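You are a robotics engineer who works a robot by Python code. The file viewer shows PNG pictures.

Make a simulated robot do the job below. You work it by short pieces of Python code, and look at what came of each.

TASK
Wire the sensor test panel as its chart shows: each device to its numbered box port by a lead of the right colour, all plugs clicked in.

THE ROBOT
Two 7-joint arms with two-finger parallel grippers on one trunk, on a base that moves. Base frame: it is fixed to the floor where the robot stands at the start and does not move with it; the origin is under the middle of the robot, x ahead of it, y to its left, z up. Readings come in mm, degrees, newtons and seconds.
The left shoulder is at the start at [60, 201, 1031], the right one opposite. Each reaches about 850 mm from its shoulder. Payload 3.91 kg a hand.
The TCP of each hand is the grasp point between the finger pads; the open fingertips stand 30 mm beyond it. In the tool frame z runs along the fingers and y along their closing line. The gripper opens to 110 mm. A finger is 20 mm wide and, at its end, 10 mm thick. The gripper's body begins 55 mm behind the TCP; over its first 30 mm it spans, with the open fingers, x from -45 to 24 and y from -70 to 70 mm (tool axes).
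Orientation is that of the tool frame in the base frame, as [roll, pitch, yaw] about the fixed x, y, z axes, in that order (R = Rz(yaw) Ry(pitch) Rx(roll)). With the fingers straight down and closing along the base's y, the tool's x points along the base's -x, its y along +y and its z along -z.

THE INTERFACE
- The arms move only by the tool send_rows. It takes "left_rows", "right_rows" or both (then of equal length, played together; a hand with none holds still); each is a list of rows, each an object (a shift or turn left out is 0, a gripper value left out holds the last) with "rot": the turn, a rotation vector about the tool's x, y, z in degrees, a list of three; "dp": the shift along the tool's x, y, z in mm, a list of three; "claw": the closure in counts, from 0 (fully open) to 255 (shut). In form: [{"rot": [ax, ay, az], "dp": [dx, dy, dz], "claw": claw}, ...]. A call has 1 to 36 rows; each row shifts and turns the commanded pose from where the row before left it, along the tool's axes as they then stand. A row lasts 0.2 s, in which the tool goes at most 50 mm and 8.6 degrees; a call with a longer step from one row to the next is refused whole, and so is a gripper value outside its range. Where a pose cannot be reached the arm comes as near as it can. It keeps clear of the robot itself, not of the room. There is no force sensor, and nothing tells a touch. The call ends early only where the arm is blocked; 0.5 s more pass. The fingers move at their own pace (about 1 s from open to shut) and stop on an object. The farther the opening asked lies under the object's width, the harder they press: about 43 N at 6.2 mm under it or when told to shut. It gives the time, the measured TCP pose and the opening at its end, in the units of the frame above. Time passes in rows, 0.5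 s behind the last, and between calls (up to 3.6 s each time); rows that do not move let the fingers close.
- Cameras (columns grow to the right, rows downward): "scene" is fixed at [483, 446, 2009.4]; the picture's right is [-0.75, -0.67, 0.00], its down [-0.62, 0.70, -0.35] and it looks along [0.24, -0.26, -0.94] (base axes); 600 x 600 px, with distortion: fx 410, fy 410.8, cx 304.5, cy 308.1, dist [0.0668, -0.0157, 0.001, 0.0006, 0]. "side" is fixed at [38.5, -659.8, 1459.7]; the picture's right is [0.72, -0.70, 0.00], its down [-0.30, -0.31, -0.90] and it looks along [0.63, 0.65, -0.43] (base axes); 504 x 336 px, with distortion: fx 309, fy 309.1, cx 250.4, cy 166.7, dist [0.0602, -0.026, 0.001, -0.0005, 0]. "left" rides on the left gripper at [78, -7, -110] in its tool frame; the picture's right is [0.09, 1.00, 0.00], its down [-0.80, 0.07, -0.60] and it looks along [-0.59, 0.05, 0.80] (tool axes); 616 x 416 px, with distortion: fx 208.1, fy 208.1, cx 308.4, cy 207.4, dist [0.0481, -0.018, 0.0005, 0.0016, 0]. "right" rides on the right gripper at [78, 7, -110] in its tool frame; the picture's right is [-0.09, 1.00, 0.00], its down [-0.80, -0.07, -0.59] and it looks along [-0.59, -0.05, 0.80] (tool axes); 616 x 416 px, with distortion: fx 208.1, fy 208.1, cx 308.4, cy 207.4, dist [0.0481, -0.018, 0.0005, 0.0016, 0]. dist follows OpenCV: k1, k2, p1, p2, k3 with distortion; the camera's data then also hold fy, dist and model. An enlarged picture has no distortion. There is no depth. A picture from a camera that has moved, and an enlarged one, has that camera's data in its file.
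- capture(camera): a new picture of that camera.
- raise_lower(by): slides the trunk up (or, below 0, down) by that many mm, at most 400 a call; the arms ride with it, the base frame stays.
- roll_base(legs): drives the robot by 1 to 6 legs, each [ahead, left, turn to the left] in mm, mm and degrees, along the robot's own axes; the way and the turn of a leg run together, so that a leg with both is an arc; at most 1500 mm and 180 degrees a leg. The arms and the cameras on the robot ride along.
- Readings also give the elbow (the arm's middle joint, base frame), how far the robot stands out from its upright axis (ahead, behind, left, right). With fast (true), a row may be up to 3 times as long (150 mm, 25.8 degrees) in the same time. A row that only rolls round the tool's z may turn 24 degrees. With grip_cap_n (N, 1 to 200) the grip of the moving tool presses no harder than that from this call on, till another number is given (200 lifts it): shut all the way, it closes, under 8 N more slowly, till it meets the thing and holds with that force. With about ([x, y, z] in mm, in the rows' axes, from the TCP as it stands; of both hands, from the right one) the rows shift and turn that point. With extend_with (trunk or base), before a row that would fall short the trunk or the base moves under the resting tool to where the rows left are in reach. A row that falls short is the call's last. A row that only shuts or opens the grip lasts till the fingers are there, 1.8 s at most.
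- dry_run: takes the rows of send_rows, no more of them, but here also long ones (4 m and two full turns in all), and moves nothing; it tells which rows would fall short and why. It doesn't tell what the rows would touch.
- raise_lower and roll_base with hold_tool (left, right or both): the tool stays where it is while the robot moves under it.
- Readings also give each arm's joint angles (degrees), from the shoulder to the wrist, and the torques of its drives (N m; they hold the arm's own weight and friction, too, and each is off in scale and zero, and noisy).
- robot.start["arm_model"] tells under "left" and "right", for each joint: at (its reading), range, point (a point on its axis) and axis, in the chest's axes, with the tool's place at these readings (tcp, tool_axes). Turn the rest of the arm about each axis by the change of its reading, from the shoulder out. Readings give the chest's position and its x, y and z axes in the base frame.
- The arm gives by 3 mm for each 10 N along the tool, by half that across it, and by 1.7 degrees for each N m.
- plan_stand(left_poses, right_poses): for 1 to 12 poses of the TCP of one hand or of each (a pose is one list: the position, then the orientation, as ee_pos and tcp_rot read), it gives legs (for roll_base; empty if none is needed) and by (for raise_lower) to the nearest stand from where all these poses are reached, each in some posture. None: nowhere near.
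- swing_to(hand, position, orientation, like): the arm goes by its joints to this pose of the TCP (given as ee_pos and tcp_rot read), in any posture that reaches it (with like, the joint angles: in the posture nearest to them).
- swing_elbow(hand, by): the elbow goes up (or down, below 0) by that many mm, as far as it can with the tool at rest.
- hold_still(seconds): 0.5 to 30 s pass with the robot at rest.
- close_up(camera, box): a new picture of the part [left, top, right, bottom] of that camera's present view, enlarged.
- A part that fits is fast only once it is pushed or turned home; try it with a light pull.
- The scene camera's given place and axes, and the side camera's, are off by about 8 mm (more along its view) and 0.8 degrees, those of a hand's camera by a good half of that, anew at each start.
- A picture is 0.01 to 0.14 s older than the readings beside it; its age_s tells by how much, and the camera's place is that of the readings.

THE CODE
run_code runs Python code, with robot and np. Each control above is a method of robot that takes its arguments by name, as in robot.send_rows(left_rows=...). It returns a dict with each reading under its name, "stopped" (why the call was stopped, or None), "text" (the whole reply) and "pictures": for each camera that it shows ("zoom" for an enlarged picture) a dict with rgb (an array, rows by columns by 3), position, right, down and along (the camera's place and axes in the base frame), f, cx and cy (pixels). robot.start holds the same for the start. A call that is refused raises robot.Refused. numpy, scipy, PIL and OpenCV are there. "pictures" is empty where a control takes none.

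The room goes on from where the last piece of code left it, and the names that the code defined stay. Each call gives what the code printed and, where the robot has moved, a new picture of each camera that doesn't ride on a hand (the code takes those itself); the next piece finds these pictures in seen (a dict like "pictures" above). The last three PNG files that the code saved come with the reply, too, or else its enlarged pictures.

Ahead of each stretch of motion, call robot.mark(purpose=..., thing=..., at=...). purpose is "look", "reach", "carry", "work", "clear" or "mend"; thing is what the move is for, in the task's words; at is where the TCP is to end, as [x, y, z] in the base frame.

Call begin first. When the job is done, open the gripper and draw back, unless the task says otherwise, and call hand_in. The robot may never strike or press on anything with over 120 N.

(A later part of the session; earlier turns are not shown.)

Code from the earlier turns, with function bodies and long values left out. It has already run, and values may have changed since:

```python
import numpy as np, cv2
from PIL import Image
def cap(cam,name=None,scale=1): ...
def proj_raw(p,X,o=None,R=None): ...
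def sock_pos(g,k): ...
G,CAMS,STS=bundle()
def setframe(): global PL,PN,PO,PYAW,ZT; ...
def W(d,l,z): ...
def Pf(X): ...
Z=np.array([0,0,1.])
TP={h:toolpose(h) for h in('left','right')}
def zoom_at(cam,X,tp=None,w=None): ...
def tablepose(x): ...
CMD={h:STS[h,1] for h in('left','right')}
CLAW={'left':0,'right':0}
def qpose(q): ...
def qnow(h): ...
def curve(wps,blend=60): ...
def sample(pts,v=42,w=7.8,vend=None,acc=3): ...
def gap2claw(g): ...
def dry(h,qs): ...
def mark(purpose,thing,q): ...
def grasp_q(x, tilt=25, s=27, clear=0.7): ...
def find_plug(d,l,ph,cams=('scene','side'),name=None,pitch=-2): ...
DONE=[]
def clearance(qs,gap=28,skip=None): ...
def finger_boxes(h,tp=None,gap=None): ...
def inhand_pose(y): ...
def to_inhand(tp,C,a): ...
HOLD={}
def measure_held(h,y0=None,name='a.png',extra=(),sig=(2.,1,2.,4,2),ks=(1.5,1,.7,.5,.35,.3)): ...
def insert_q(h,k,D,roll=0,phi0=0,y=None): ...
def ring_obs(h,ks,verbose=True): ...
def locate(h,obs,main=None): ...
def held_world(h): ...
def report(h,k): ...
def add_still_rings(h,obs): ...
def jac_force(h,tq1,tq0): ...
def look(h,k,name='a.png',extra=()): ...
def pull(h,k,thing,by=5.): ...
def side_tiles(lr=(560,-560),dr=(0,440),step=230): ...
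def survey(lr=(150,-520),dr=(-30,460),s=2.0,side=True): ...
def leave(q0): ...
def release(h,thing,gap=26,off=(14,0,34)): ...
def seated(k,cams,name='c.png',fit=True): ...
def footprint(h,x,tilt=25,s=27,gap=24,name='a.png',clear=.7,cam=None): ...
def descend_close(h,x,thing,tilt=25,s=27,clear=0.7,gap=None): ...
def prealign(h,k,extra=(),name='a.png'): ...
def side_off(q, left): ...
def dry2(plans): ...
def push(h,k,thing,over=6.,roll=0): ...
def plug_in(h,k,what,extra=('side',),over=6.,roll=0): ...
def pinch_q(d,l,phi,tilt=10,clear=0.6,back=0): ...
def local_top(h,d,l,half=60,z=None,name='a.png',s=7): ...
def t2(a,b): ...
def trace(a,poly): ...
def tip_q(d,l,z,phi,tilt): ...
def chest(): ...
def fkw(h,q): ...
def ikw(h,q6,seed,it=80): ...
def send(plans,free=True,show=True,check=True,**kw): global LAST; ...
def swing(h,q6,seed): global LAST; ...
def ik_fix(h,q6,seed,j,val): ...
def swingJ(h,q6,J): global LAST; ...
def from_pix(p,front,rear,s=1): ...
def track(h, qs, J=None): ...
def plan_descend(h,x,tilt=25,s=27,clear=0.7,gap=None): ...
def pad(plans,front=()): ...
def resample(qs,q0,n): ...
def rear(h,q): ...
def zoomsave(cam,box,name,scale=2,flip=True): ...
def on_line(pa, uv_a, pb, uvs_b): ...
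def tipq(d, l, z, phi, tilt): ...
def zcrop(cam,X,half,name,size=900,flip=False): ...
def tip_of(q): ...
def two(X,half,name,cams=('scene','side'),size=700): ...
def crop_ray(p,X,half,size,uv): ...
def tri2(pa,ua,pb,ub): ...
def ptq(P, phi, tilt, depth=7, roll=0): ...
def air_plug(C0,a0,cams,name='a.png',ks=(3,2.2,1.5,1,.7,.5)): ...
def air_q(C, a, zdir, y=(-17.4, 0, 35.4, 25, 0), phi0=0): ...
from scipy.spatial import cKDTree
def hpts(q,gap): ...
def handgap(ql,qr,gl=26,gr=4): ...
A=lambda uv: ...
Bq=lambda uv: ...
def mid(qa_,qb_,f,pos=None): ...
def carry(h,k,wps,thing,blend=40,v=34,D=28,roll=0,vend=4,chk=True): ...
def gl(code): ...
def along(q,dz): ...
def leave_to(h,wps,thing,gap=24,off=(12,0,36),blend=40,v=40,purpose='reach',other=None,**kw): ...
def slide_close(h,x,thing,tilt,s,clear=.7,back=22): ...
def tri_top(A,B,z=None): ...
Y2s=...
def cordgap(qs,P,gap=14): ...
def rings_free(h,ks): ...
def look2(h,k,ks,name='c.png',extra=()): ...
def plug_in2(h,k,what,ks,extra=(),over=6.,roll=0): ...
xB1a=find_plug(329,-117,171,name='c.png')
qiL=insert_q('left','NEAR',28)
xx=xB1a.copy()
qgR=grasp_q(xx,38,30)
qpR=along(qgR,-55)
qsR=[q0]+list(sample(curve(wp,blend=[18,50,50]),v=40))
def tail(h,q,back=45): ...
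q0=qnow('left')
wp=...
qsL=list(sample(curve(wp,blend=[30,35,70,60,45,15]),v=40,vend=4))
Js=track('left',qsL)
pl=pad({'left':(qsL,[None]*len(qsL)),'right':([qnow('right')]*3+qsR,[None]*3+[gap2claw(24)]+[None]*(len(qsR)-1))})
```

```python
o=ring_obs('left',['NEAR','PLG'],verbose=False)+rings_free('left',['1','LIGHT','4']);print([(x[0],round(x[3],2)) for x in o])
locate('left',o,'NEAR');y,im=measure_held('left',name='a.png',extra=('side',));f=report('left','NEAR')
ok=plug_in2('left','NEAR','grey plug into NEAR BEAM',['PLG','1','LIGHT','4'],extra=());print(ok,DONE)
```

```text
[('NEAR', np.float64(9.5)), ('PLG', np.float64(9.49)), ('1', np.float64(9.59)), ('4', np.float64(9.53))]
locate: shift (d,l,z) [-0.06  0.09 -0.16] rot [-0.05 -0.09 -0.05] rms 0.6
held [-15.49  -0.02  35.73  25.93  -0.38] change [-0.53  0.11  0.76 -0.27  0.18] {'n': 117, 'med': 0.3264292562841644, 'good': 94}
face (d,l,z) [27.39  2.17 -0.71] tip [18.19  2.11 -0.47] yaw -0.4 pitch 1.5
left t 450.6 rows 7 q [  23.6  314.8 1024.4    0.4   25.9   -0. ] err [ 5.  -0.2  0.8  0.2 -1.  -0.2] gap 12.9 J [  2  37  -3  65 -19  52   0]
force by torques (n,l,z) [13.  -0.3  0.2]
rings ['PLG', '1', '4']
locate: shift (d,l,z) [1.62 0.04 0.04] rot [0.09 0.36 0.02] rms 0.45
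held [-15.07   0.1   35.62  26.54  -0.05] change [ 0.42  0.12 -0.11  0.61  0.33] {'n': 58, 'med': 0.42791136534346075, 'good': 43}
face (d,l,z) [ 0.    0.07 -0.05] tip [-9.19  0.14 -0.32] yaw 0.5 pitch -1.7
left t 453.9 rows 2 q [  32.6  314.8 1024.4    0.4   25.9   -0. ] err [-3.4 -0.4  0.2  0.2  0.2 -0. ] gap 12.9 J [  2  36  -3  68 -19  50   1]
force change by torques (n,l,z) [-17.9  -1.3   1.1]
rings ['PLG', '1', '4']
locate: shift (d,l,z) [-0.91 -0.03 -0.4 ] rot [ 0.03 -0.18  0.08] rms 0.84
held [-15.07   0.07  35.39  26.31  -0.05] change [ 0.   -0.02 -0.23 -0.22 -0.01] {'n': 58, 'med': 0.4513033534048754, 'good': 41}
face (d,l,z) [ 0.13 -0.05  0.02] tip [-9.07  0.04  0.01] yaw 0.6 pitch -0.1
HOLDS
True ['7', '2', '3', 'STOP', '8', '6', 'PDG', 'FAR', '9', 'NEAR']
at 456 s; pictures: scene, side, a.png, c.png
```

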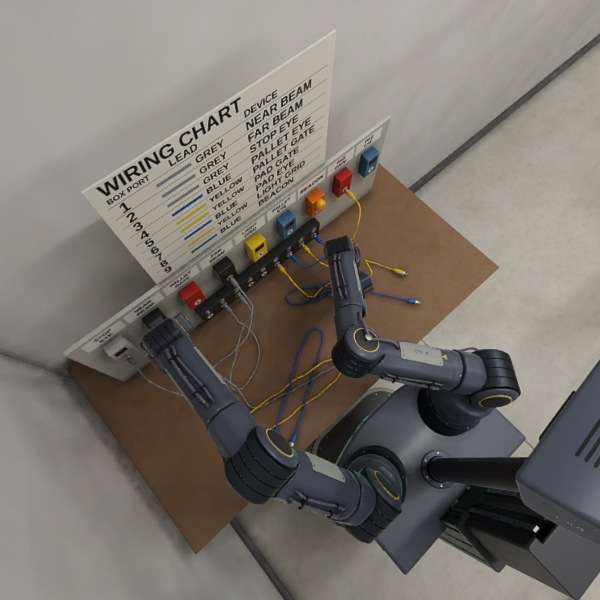

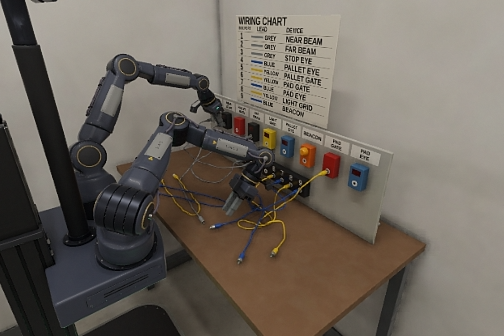

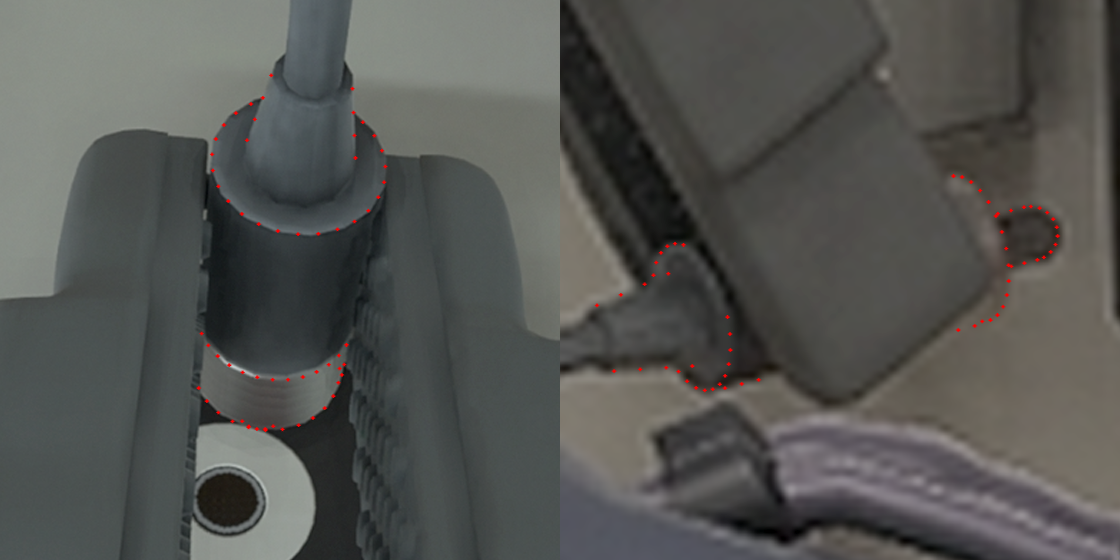

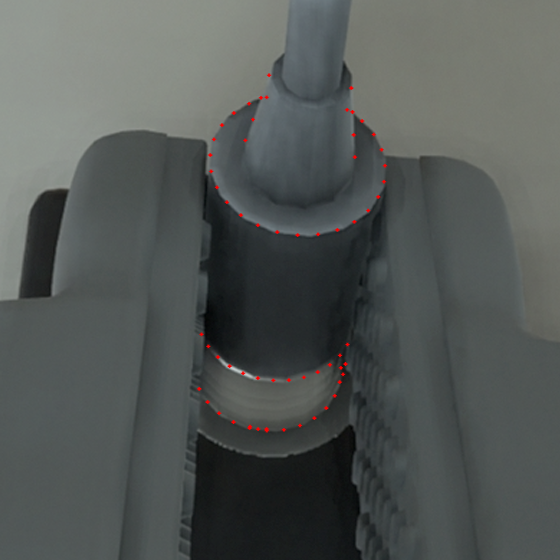

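```python
xB1a=find_plug(*xB1a[[0,1,3]],cams=('right',),name='a.png')
footprint('right',xB1a,38,30,name='b.png')
cap('right','c.png',2);None
```

```text
plug [ 326.5 -120.7  806.   167.2   -0.8] {'n': 90, 'med': 0.34701440922802196, 'good': 77}
at 462 s; pictures: a.png, b.png, c.png
```

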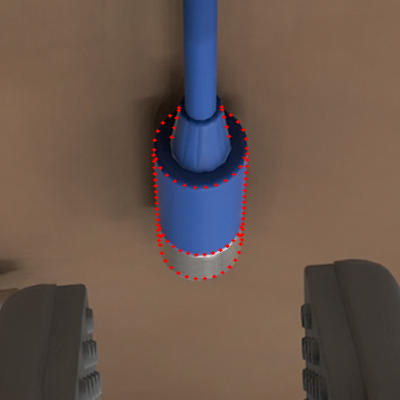

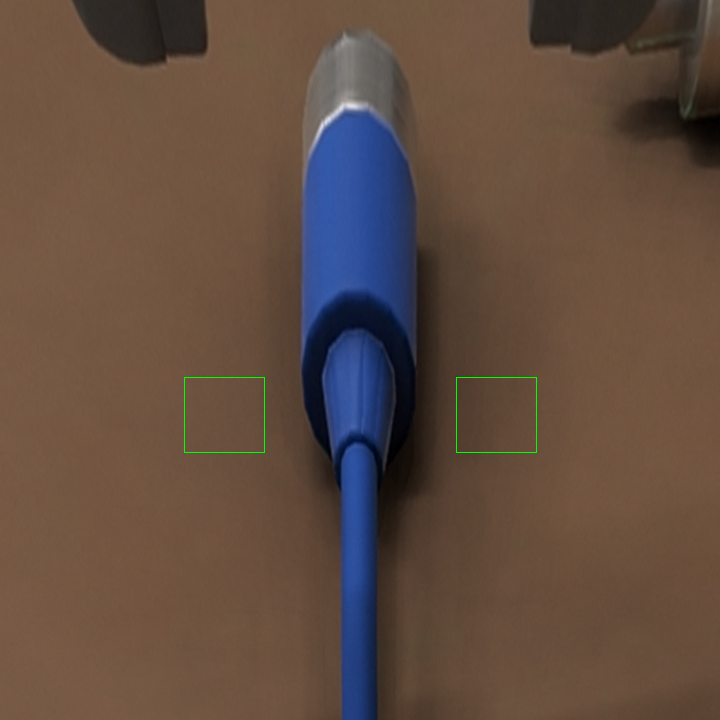

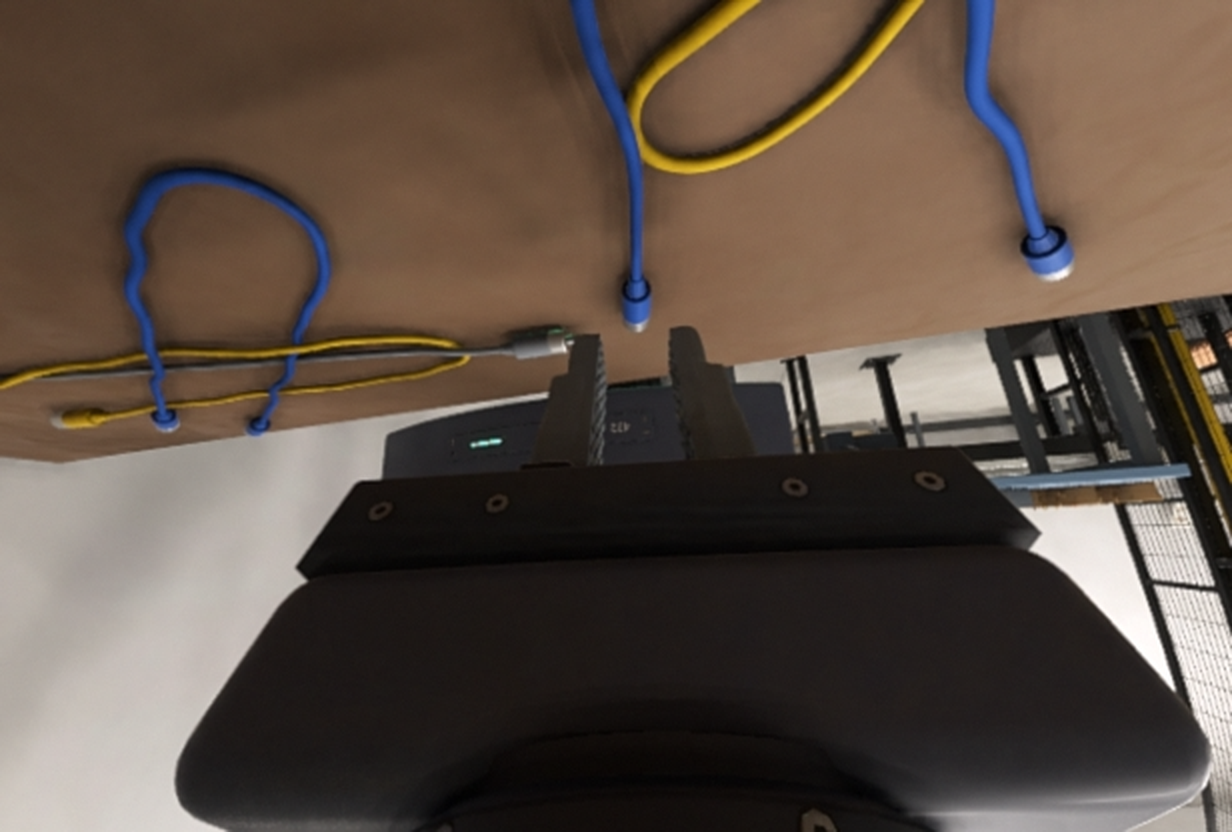

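```python
S=sock_pos(G,'BEAC');ims=[]
prof=[(0,13.5),(11,14.5),(22,8.5)];zc=31
for c in ('scene','side'):
    p=zoom_at(c,S+Z*20-PN*10,None);th=np.linspace(0,2*np.pi,36)
    P=[S+Z*zc-PN*d+r*(np.cos(th)[:,None]*PL+np.sin(th)[:,None]*Z) for d,r in prof]+[S+9.5*(np.cos(th)[:,None]*PL+np.sin(th)[:,None]*Z)]
    uv=proj_raw(p,np.vstack(P));c0=proj_raw(p,S+Z*20-PN*10)[0];hw=40*p['f']/((S-p['position'])@p['along']);sc=350/hw
    Mx=np.array([[sc,0,350-sc*c0[0]],[0,sc,350-sc*c0[1]]]);im=cv2.warpAffine(p['rgb'],Mx,(700,700),flags=cv2.INTER_CUBIC)
    for u in uv: cv2.circle(im,tuple(int(round(v)) for v in Mx@[u[0],u[1],1]),2,(0,0,255),-1)
    ims.append(im)
Image.fromarray(np.hstack(ims)).save('a.png')
def domegap(q,gap):
    X=hpts(q,gap);d=-(X-S)@PN;r=np.hypot((X-S)@PL,X[:,2]-S[2]-zc)
    pp=np.vstack([np.linspace([0,13.5],[11,14.5],12),np.linspace([11,14.5],[22,8.5],14),np.linspace([22,8.5],[22,0],10)])
    return round(cKDTree(pp).query(np.c_[d,r])[0].min(),1)
for tl in (30,34,38):
  for s in (26,27,28,30):
    y=to_inhand(qpose(grasp_q(xB1a,tl,s)),*tablepose(xB1a));q=insert_q('right','BEAC',0,y=y)
    print(tl,s,domegap(q,14),domegap(q,24),domegap(q+[12,0,20,0,0,0],24))
```

```text
30 26 0.6 3.0 4.5
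30 27 0.4 3.5 5.0
30 28 0.3 4.0 5.4
30 30 1.8 4.9 6.4
34 26 0.1 4.0 4.3
34 27 1.1 4.4 4.8
34 28 2.1 4.9 5.3
34 30 4.1 6.1 6.3
38 26 2.4 5.0 4.2
38 27 3.4 5.5 4.7
38 28 4.4 6.2 5.2
38 30 6.4 7.8 6.4
at 466 s; pictures: a.png
```

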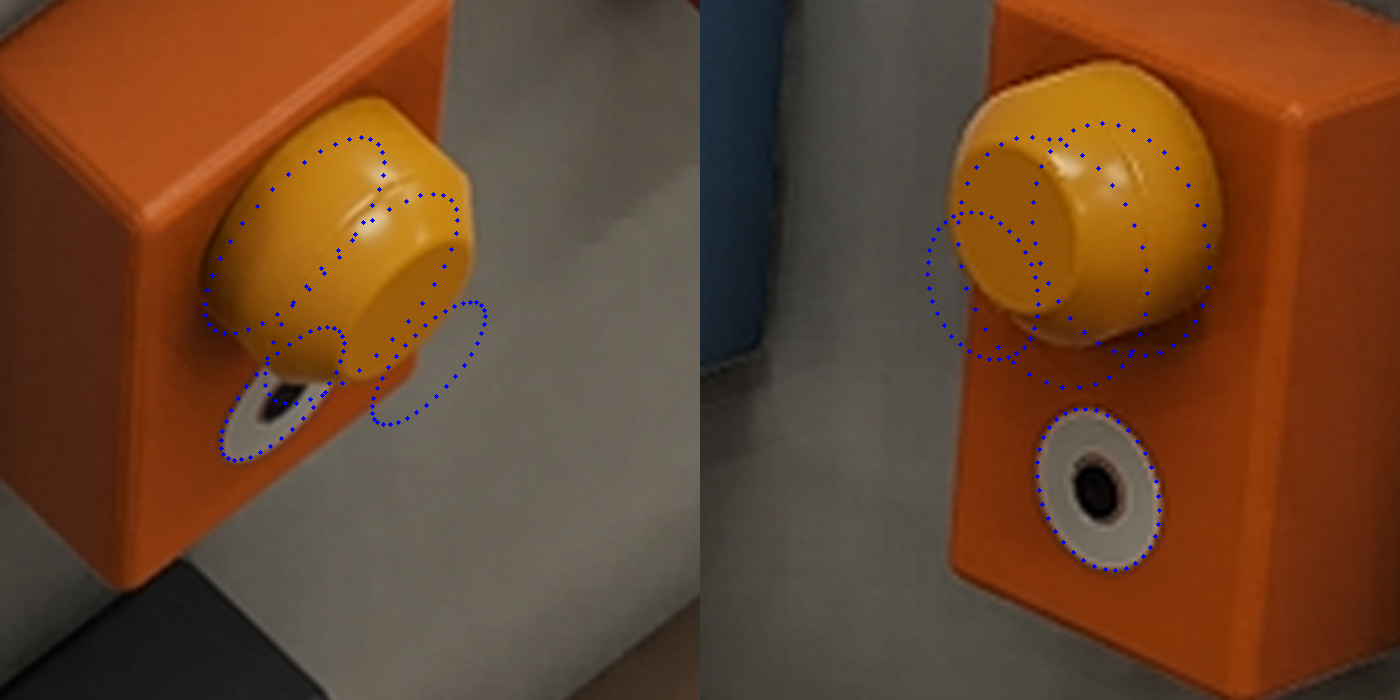

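```python
prof=[(0,15),(10,15),(18.5,10)];zc=36;ims=[]
for c in ('scene','side'):
    p=zoom_at(c,S+Z*20-PN*10,None);th=np.linspace(0,2*np.pi,36)
    P=[S+Z*zc-PN*d+r*(np.cos(th)[:,None]*PL+np.sin(th)[:,None]*Z) for d,r in prof]
    uv=proj_raw(p,np.vstack(P));c0=proj_raw(p,S+Z*20-PN*10)[0];hw=40*p['f']/((S-p['position'])@p['along']);sc=250/hw
    Mx=np.array([[sc,0,250-sc*c0[0]],[0,sc,250-sc*c0[1]]]);im=cv2.warpAffine(p['rgb'],Mx,(500,500),flags=cv2.INTER_CUBIC)
    for u in uv: cv2.circle(im,tuple(int(round(v)) for v in Mx@[u[0],u[1],1]),1,(0,0,255),-1)
    ims.append(im)
Image.fromarray(np.hstack(ims)).save('b.png')
SB=S.copy()
def domegap(q,gap):
    X=hpts(q,gap);d=-(X-SB)@PN;r=np.hypot((X-SB)@PL,X[:,2]-SB[2]-36)
    pp=np.vstack([np.linspace([0,15],[10,15],12),np.linspace([10,15],[19,10],14),np.linspace([19,10],[19,0],10)])
    return round(cKDTree(pp).query(np.c_[d,r])[0].min(),1)
y=to_inhand(qpose(grasp_q(xB1a,37,27)),*tablepose(xB1a));q=insert_q('right','BEAC',0,y=y);print(domegap(q,14),domegap(q,24))
assert domegap(q,14)>6
slide_close('right',xB1a,'blue lead plug for BEACON',37,27.5)
y,im=measure_held('right',extra=('side',),ks=(2.5,1.5,1,.7,.5,.35,.3),name='a.png')
```

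```text
6.1 8.0
{'fing-panel': (225.5, 0), 'fing-table': (0.3, 4), 'dome': (71.2, 0), 'plugs': (61.3, 0), 'body-panel': (87.5, 0), 'body-table': (46.0, 4)}
right t 472.6 rows 6 q [ 304.5 -125.7  829.2 -192.8   37.     0. ] err [ 1.3 -1.6  0.5  0.4  0.1 -0.3] gap 12.5 J [-48  90 -82  96  58  99 150]
held [-14.26   0.15  40.2   39.61   0.26] change [ 1.67  0.15 -1.05  1.83  0.26] {'n': 130, 'med': 0.6000199017726668, 'good': 84}
at 473 s; pictures: scene, side, b.png, a.png
```

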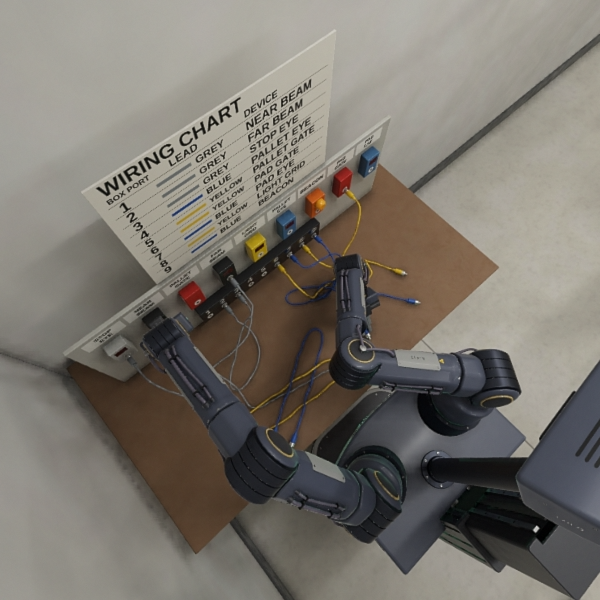

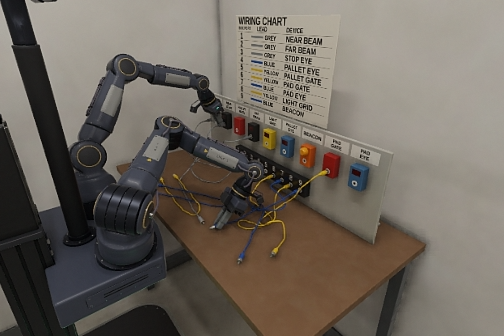

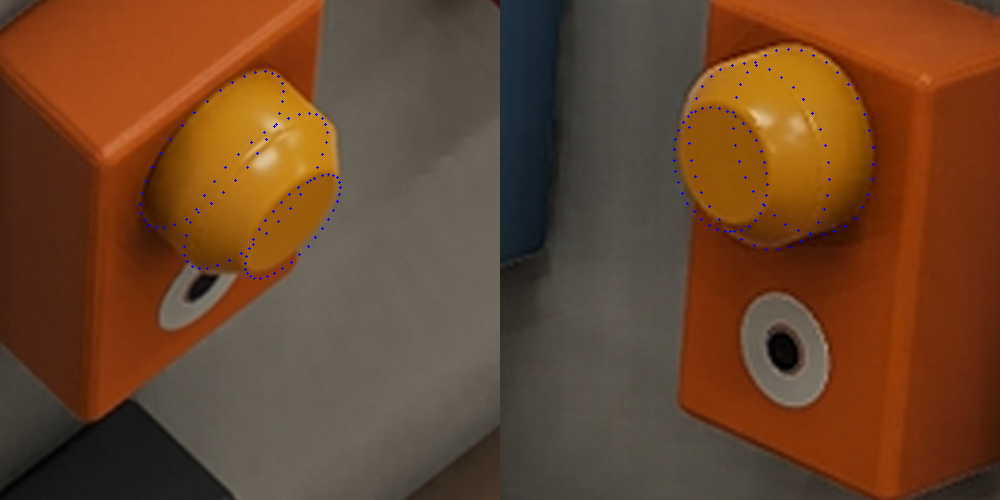

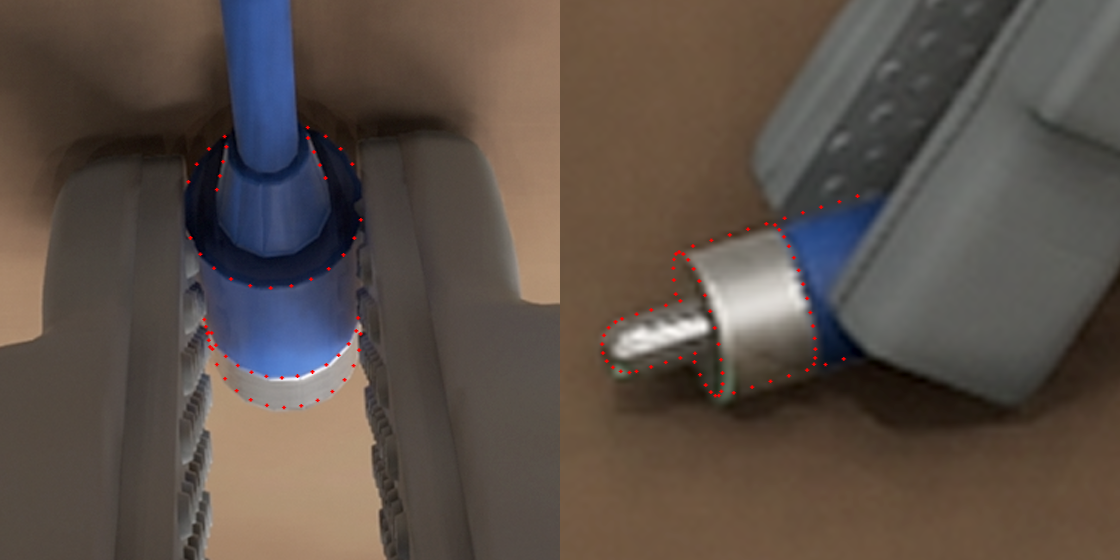

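```python
for h in ('left','right'): CMD[h]=TP[h]
q0=qnow('right');qiR=insert_q('right','BEAC',28);print(qiR,domegap(insert_q('right','BEAC',0),14))
wp=[q0,[297,-130,885,-180,37,0],[240,-185,965,-115,37,0],[160,-220,1015,-40,38,0],qiR+[28,0,2,0,0,0],qiR]
qsR=list(sample(curve(wp,blend=[30,50,45,15]),v=34,vend=4));print(len(qsR),clearance(qsR[3:],14));print(cordgap(qsR,Y2s,14))
print([round(np.linalg.norm(tail('right',q)-[135,-120,815])) for q in qsR]);print(np.round(track('right',qsR))[::4])
xB3a=find_plug(369,276,122,cams=('scene',),name='a.png');xB3b=find_plug(411,247,113,cams=('scene',),name='b.png')
for tl in (28,33,38):
    y=to_inhand(qpose(grasp_q(xB3a,tl,27)),*tablepose(xB3a))
    print(tl,[(rl,clearance([insert_q('left','4',0,y=y,roll=rl),insert_q('left','4',28,y=y,roll=rl)],24)['plugs'][0]) for rl in (0,15,25,35)])
q0=qnow('left');qgL=grasp_q(xB3a,35,27);qpL=along(qgL,-55);print(qgL,qpL)
wp=[q0,q0+[12,0,36,0,0,0],[130,300,1075,20,28,0],[290,250,985,95,33,0],qpL]
qsL=[q0]+list(sample(curve(wp,blend=[18,60,60]),v=40));print(len(qsL),clearance(qsL[3:],24))
print(dry('left',qsL+[qgL]));print(np.round(track('left',qsL+[qgL]))[::2])
```

```text
[  64.65 -209.95 1020.88   -0.26   39.61    0.  ] 5.7
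28 {'fing-panel': (37.7, 24), 'fing-table': (68.4, 0), 'dome': (20.3, 24), 'plugs': (76.2, 24), 'body-panel': (69.7, 24), 'body-table': (114.1, 0)}
[ 24.  36.  56.  74.  89.  95.  94.  98. 103. 110. 111. 106. 101.  96.  92.  88.  85.  82.  81.  81.  78.  74.  69.  68.  70.  74.  79.  81.]
[160, 158, 158, 157, 156, 156, 157, 160, 163, 166, 169, 172, 175, 177, 180, 183, 187, 191, 195, 198, 200, 202, 204, 205, 207, 209, 212, 214]
[[-48.  89. -83.  95.  56. 100. 149.]
 [-53.  85. -86.  89.  40. 100. 131.]
 [-58.  81. -87.  88.  28.  88. 108.]
 [-64.  76. -87.  93.  20.  71.  86.]
 [-68.  66. -84. 100.  14.  49.  63.]
 [-66.  49. -77. 105.   6.  28.  37.]
 [-45.  31. -52. 101.  -0.  19.   6.]]
plug [368.3 275.7 809.8 128.1 -15.3] {'n': 50, 'med': 0.8002354788168404, 'good': 32}
plug [411.2 244.6 806.6 118.1  -2.8] {'n': 97, 'med': 0.13081395227613668, 'good': 88}
28 [(0, 14.9), (15, 19.4), (25, 18.6), (35, 14.7)]
33 [(0, 14.5), (15, 19.1), (25, 18.6), (35, 14.2)]
38 [(0, 14.2), (15, 18.0), (25, 18.6), (35, 16.0)]
[355.55 259.46 832.42 128.14  35.     0.  ] [336.07 234.65 877.48 128.14  35.     0.  ]
21 {'fing-panel': (54.2, 0), 'fing-table': (48.3, 17), 'dome': (351.0, 16), 'plugs': (35.9, 0), 'body-panel': (63.0, 0), 'body-table': (99.1, 17)}
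every row is in reach
[[  2.  36.  -3.  67. -19.  50.   1.]
 [  0.  32.  -3.  68. -20.  53.   3.]
 [-11.  21. -11.  85. -30.  49.  27.]
 [-21.  17. -17.  95. -40.  51.  53.]
 [-28.  17. -21. 101. -47.  55.  77.]
 [-33.  19. -23. 105. -50.  61.  97.]
 [-37.  22. -24. 108. -48.  66. 114.]
 [-38.  25. -26. 110. -43.  70. 129.]
 [-38.  31. -27. 111. -37.  69. 142.]
 [-35.  39. -28. 112. -30.  66. 153.]
 [-34.  42. -28. 112. -26.  64. 158.]]
at 473 s; pictures: scene, side, a.png, b.png
```

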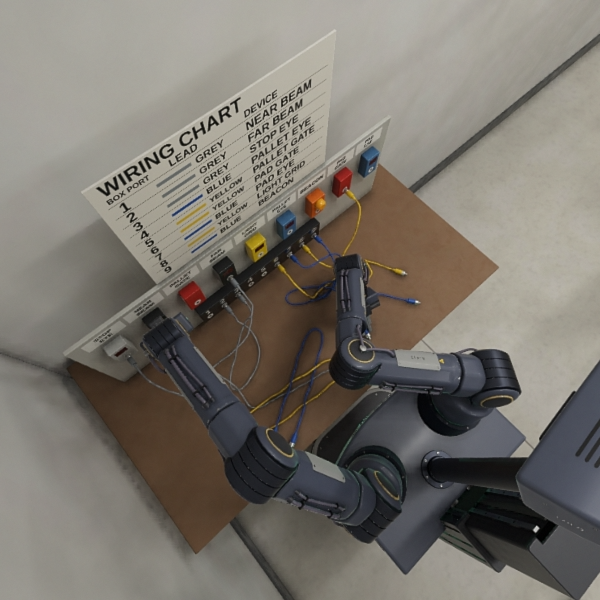

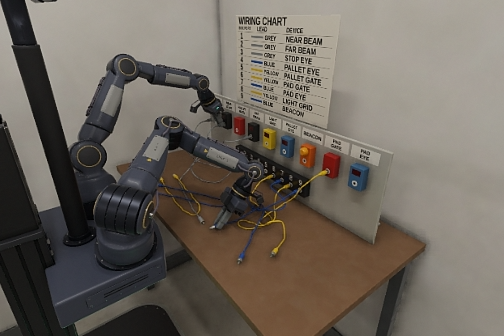

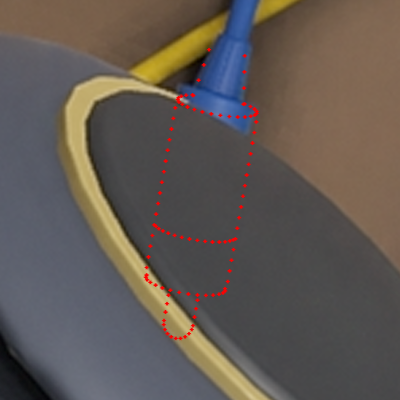

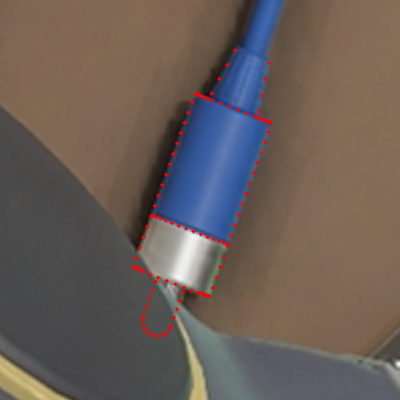

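```python
xB3a=np.array([368,276,806.5,124,-2.]);qgL=grasp_q(xB3a,30,27);qpL=along(qgL,-55)
wp=[q0,q0+[12,0,36,0,0,0],[130,300,1070,20,27,0],[285,250,985,92,30,0],qpL]
qsL=[q0]+list(sample(curve(wp,blend=[18,60,60]),v=40));print(np.round(track('left',qsL)[:,1]))
pl=pad({'right':(qsR,[None]*len(qsR)),'left':([q0]*7+qsL,[None]*7+[gap2claw(24)]+[None]*(len(qsL)-1))})
g=[round(handgap(a,b,24,14)) for a,b in zip(pl['left'][0],pl['right'][0])];print(min(g));assert min(g)>80
mark('carry','blue lead plug to BEACON',qiR)
send(pl,free=True);CLAW['left']=gap2claw(24)
o=prealign('right','BEAC',extra=('side',),name='c.png')
survey((450,-400),(-30,460),1.7)
```

```text
[36. 35. 31. 25. 21. 19. 18. 17. 18. 18. 19. 20. 22. 23. 25. 28. 31. 35. 37. 38.]
161
right t 479.3 rows 28 q [  64.6 -210.  1020.9   -0.3   39.6    0. ] err [-0.8 -0.2  0.4 -0.1  0.1  0.1] gap 12.5 J [-31  32 -38  92   2  21  -4]
left t 479.3 rows 28 q [342.4 238.  877.8 124.   30.    0. ] err [ 3.   0.2  2.4 -0.4  0.4  0.3] gap 24.9 J [-35  38 -30 117 -28  58 154]
rings [('LIGHT', np.float64(9.42), 43), ('PLE', np.float64(9.44), 48), ('BEAC', np.float64(9.45), 26), ('PDE', np.float64(9.42), 48)]
locate: shift (d,l,z) [ 0.73 -0.24 -0.72] rot [ 0.03  0.02 -0.03] rms 0.5
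held [-15.07  -0.24  41.    38.35  -0.64] change [-0.81 -0.39  0.8  -1.26 -0.91] {'n': 94, 'med': 0.40443922593944504, 'good': 72}
face (d,l,z) [27.12 -0.76 -0.57] tip [17.92 -0.92 -0.36] yaw -1.0 pitch 1.3
at 479 s; pictures: scene, side, c.png, a.png, b.png
```

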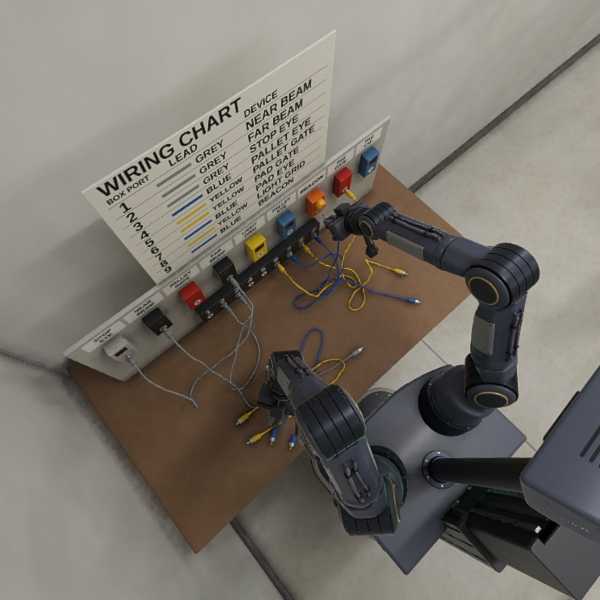

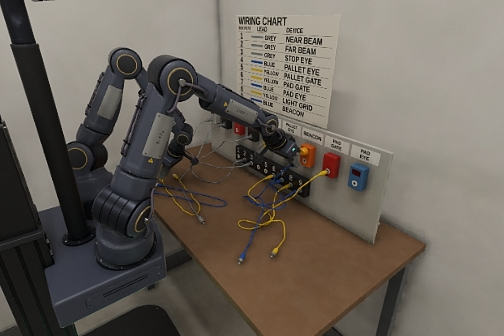

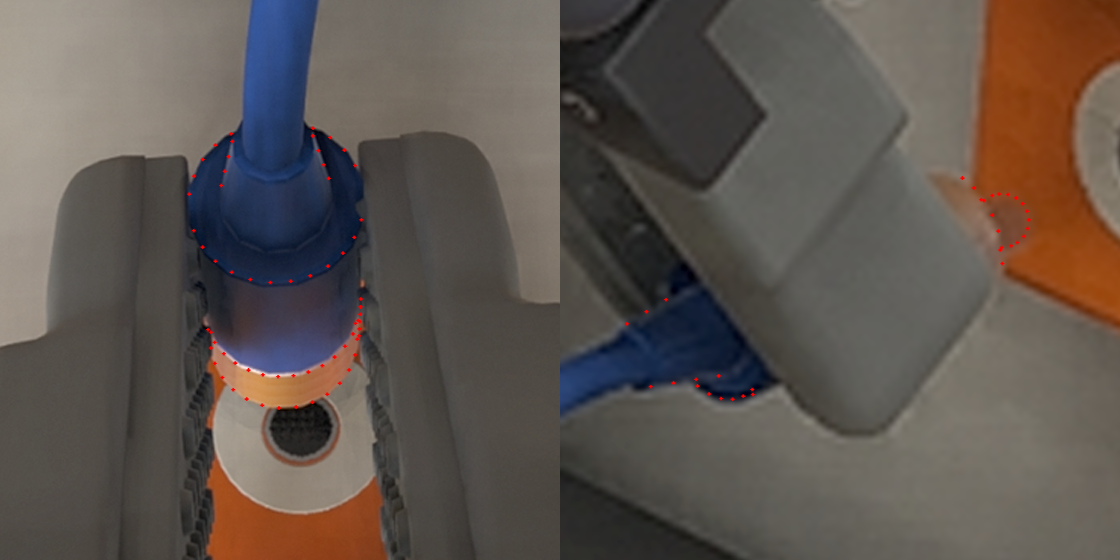

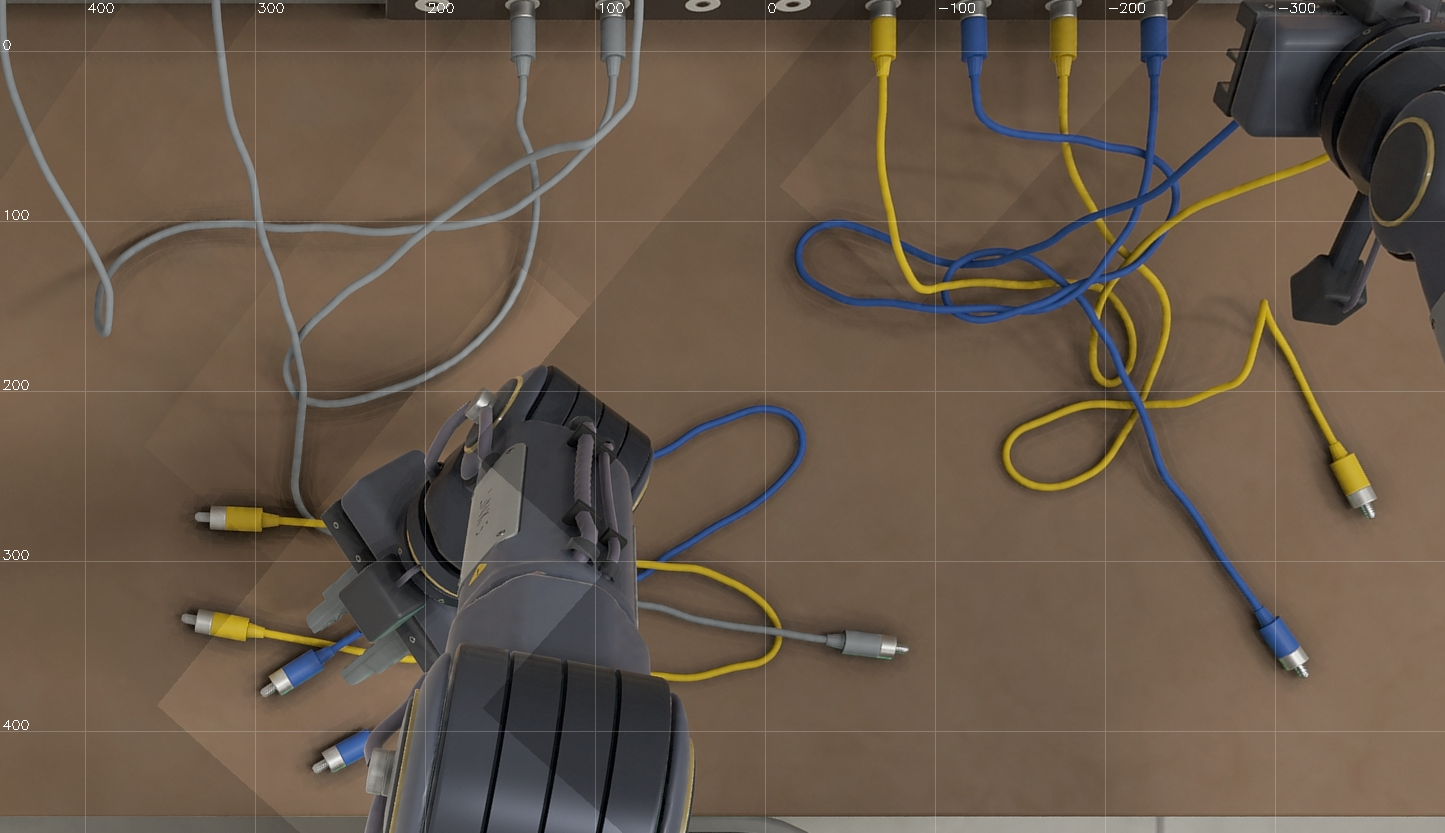

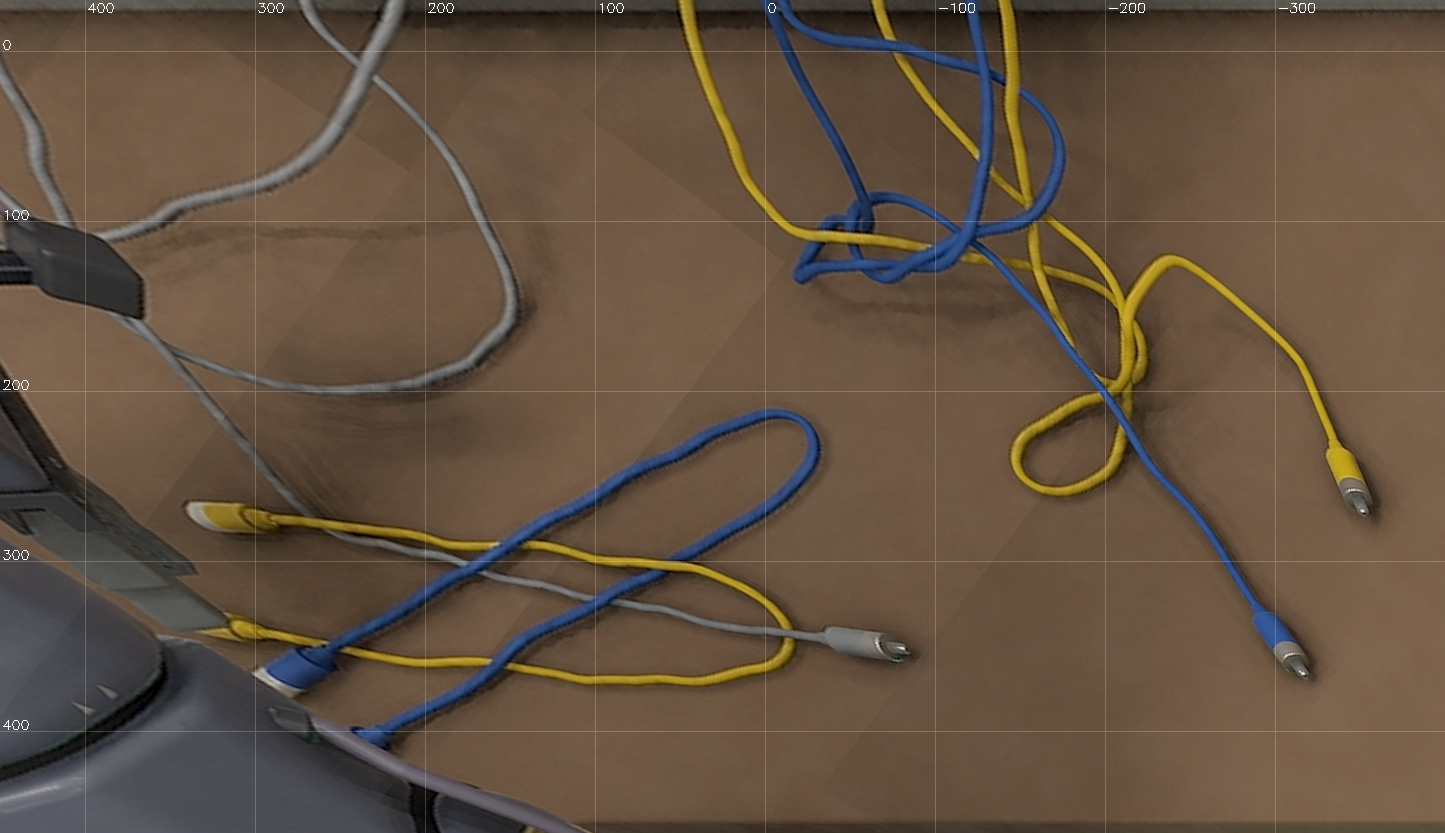

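```python
print(domegap(insert_q('right','BEAC',0),14))
ok=plug_in2('right','BEAC','blue plug into BEACON',['PLE','LIGHT','PDE'],extra=('side',));print(ok,DONE)
```

```text
6.0
right t 481.0 rows 7 q [  31.3 -210.1 1021.8    0.6   38.4    0. ] err [ 4.3  0.3  1.1  0.1 -0.7 -0. ] gap 12.5 J [-26  36 -34  83   3  27  -6]
force by torques (n,l,z) [ 7.5 -0.9  2.8]
rings ['PLE', 'LIGHT', 'PDE']
locate: shift (d,l,z) [ 2.49 -0.1  -0.36] rot [ 0.01  0.02 -0.02] rms 0.43
held [-14.69  -0.06  41.05  39.11  -0.22] change [0.37 0.18 0.05 0.76 0.43] {'n': 94, 'med': 0.4977315822048579, 'good': 67}
face (d,l,z) [-0.01  0.28 -0.22] tip [-9.21  0.35 -0.42] yaw 0.4 pitch -1.3
right t 481.7 rows 2 q [  40.3 -210.1 1021.8    0.6   38.4    0. ] err [-4.   0.   0.3  0.1  0.2  0. ] gap 12.5 J [-27  35 -34  85   3  26  -6]
force change by torques (n,l,z) [-18.4  -0.2   3.2]
rings ['PLE', 'LIGHT', 'PDE']
locate: shift (d,l,z) [-0.39 -0.03 -0.34] rot [-0.02  0.   -0.04] rms 0.46
held [-14.73  -0.06  41.14  39.15  -0.22] change [-0.03 -0.    0.09  0.04 -0.  ] {'n': 95, 'med': 0.5069363434044468, 'good': 68}
face (d,l,z) [-0.04  0.19 -0.32] tip [-9.24  0.27 -0.43] yaw 0.5 pitch -0.6
HOLDS
True ['7', '2', '3', 'STOP', '8', '6', 'PDG', 'FAR', '9', 'NEAR', 'BEAC']
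at 482 s; pictures: scene, side, c.png
```

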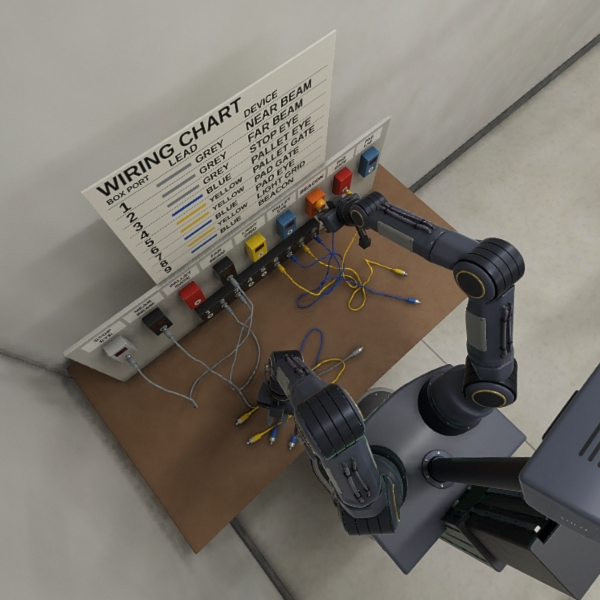

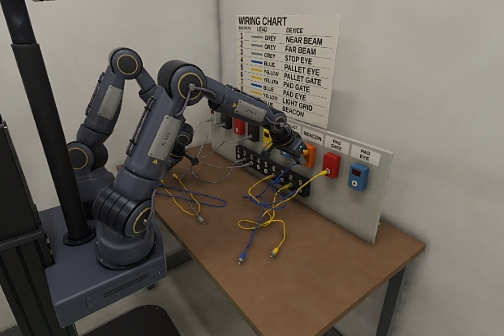

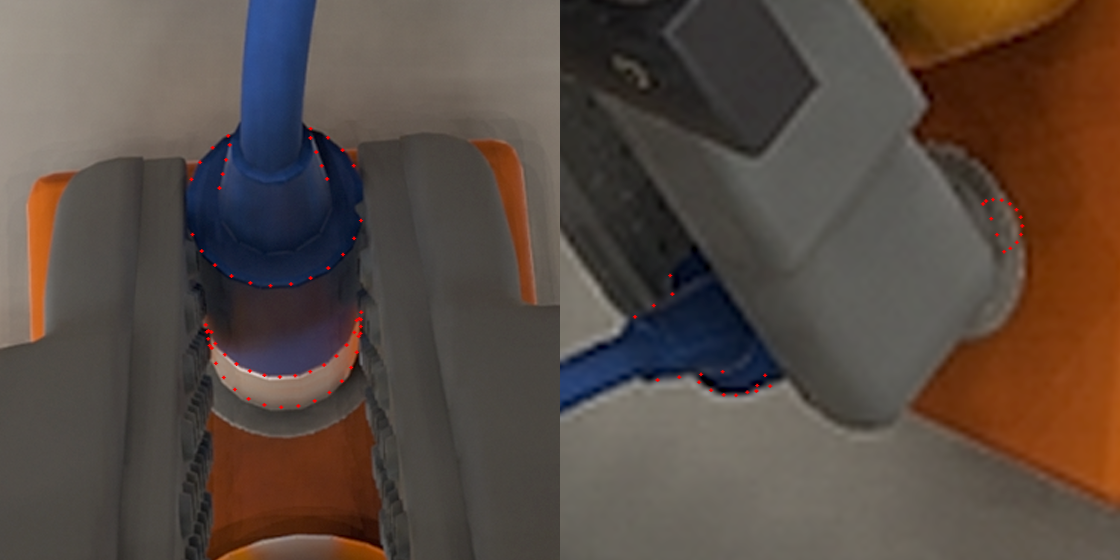

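```python
xB3a=find_plug(367,277,123,cams=('left',),name='a.png')
footprint('left',xB3a,30,27,name='b.png')
xB2a=find_plug(350,-304,-144,name='c.png')
```

```text
plug [365.  275.4 805.4 122.4  -0.1] {'n': 94, 'med': 0.30543999989301474, 'good': 75}
plug [ 348.3 -304.3  806.1 -145.1   -0.8] {'n': 209, 'med': 0.33458228598151984, 'good': 192}
at 482 s; pictures: a.png, b.png, c.png
```

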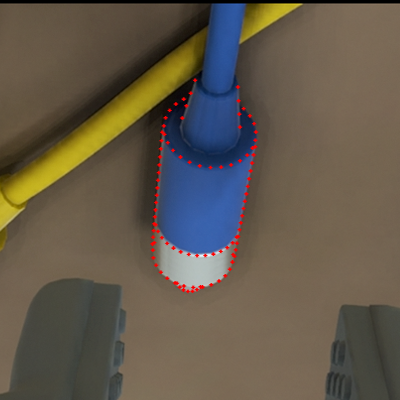

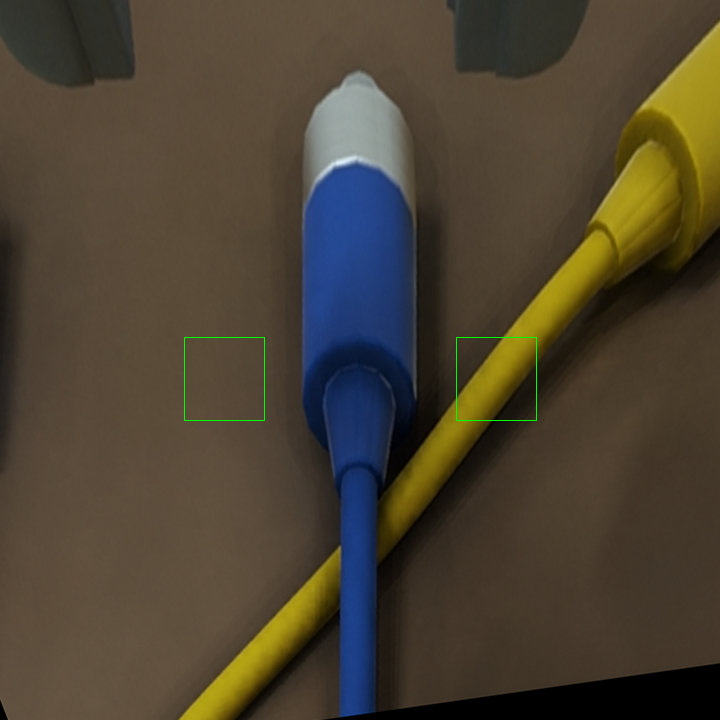

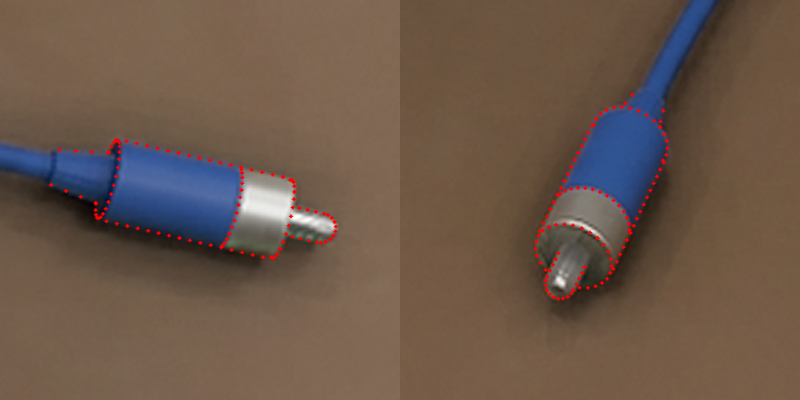

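```python
for h in ('left','right'): CMD[h]=TP[h]
q0=qnow('left');qa=grasp_q(xB3a,30,16);qg=grasp_q(xB3a,30,26.5)
qsL=list(sample(curve([q0,qa+[0,0,22,0,0,0],qa],blend=10),v=18,acc=2,vend=3))+[qa*.5+qg*.5,qg,qg]
clL=[gap2claw(19)]+[None]*(len(qsL)-2)+[255];print(len(qsL),clearance(qsL,19))
q0=qnow('right');qgR=grasp_q(xB2a,28,27);qpR=along(qgR,-55)
wp=[q0,q0+[26,0,32,0,0,0],[140,-230,1070,-25,34,0],[280,-275,985,-112,28,0],qpR]
qsR=[q0]+list(sample(curve(wp,blend=[18,60,60]),v=40));print(len(qsR),clearance(qsR[3:],24),[domegap(q,24) for q in qsR[:5]]);print(cordgap(qsR,Y2s,24))
print(np.round(track('right',qsR+[qgR]))[::3])
pl=pad({'left':(qsL,clL),'right':(qsR,[gap2claw(24)]+[None]*(len(qsR)-1))})
mark('reach','blue lead plug for port 4',qg)
send(pl,free=False);CLAW['right']=gap2claw(24)
y=to_inhand(qpose(qg),*tablepose(xB3a));y[1]=0;y[4]=0;HOLD['left']=y
y,im=measure_held('left',ks=(2.5,1.5,1,.7,.5,.35,.3),name='a.png')
xB2a=find_plug(*xB2a[[0,1,3]],cams=('right',),name='b.png')
two(W(355,275,ZT),50,'c.png',('scene','side'))
```

```text
9 {'fing-panel': (303.7, 0), 'fing-table': (0.3, 5), 'dome': (380.4, 0), 'plugs': (183.7, 0), 'body-panel': (230.2, 0), 'body-table': (63.6, 8)}
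23 {'fing-panel': (60.2, 0), 'fing-table': (48.9, 19), 'dome': (38.2, 0), 'plugs': (30.8, 0), 'body-panel': (86.5, 0), 'body-table': (116.9, 19)} [np.float64(7.7), np.float64(9.6), np.float64(17.9), np.float64(41.3), np.float64(61.4)]
[ 85.  88.  92.  90.  93.  98. 102. 105. 103. 101. 103. 107. 112. 118. 126. 130. 123. 117. 115. 103.  81.  71.  68.]
[[-26.  36. -34.  85.   3.  25.  -6.]
 [-43.  30. -49.  92.  -4.  30.   9.]
 [-61.  34. -69.  98.  -7.  37.  35.]
 [-66.  43. -79. 101.  -3.  44.  53.]
 [-65.  51. -83. 102.   3.  53.  68.]
 [-62.  56. -85. 103.   9.  60.  82.]
 [-56.  62. -85. 105.  17.  64.  96.]
 [-47.  68. -81. 106.  27.  65. 108.]]
left t 486.6 rows 23 q [355.4 260.3 830.2 122.4  30.    0. ] err [ 1.3  1.   0.2 -0.1  0.   0.4] gap 12.3 J [-31  44 -31 121 -30  46 155]
right t 486.6 rows 23 q [ 312.9 -279.6  878.9 -145.1   28.     0. ] err [ 3.3  0.7  1.9 -0.1  0.6  0.1] gap 24.6 J [-47  70 -82 107  29  65 108]
held [-14.94   0.14  36.86  32.52   0.33] change [ 1.13  0.14 -1.04  2.44  0.33] {'n': 47, 'med': 0.4190425085807911, 'good': 36}
plug [ 348.7 -305.3  805.1 -144.9   -0.8] {'n': 89, 'med': 0.36146544515529244, 'good': 72}
at 487 s; pictures: scene, side, a.png, b.png, c.png
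```

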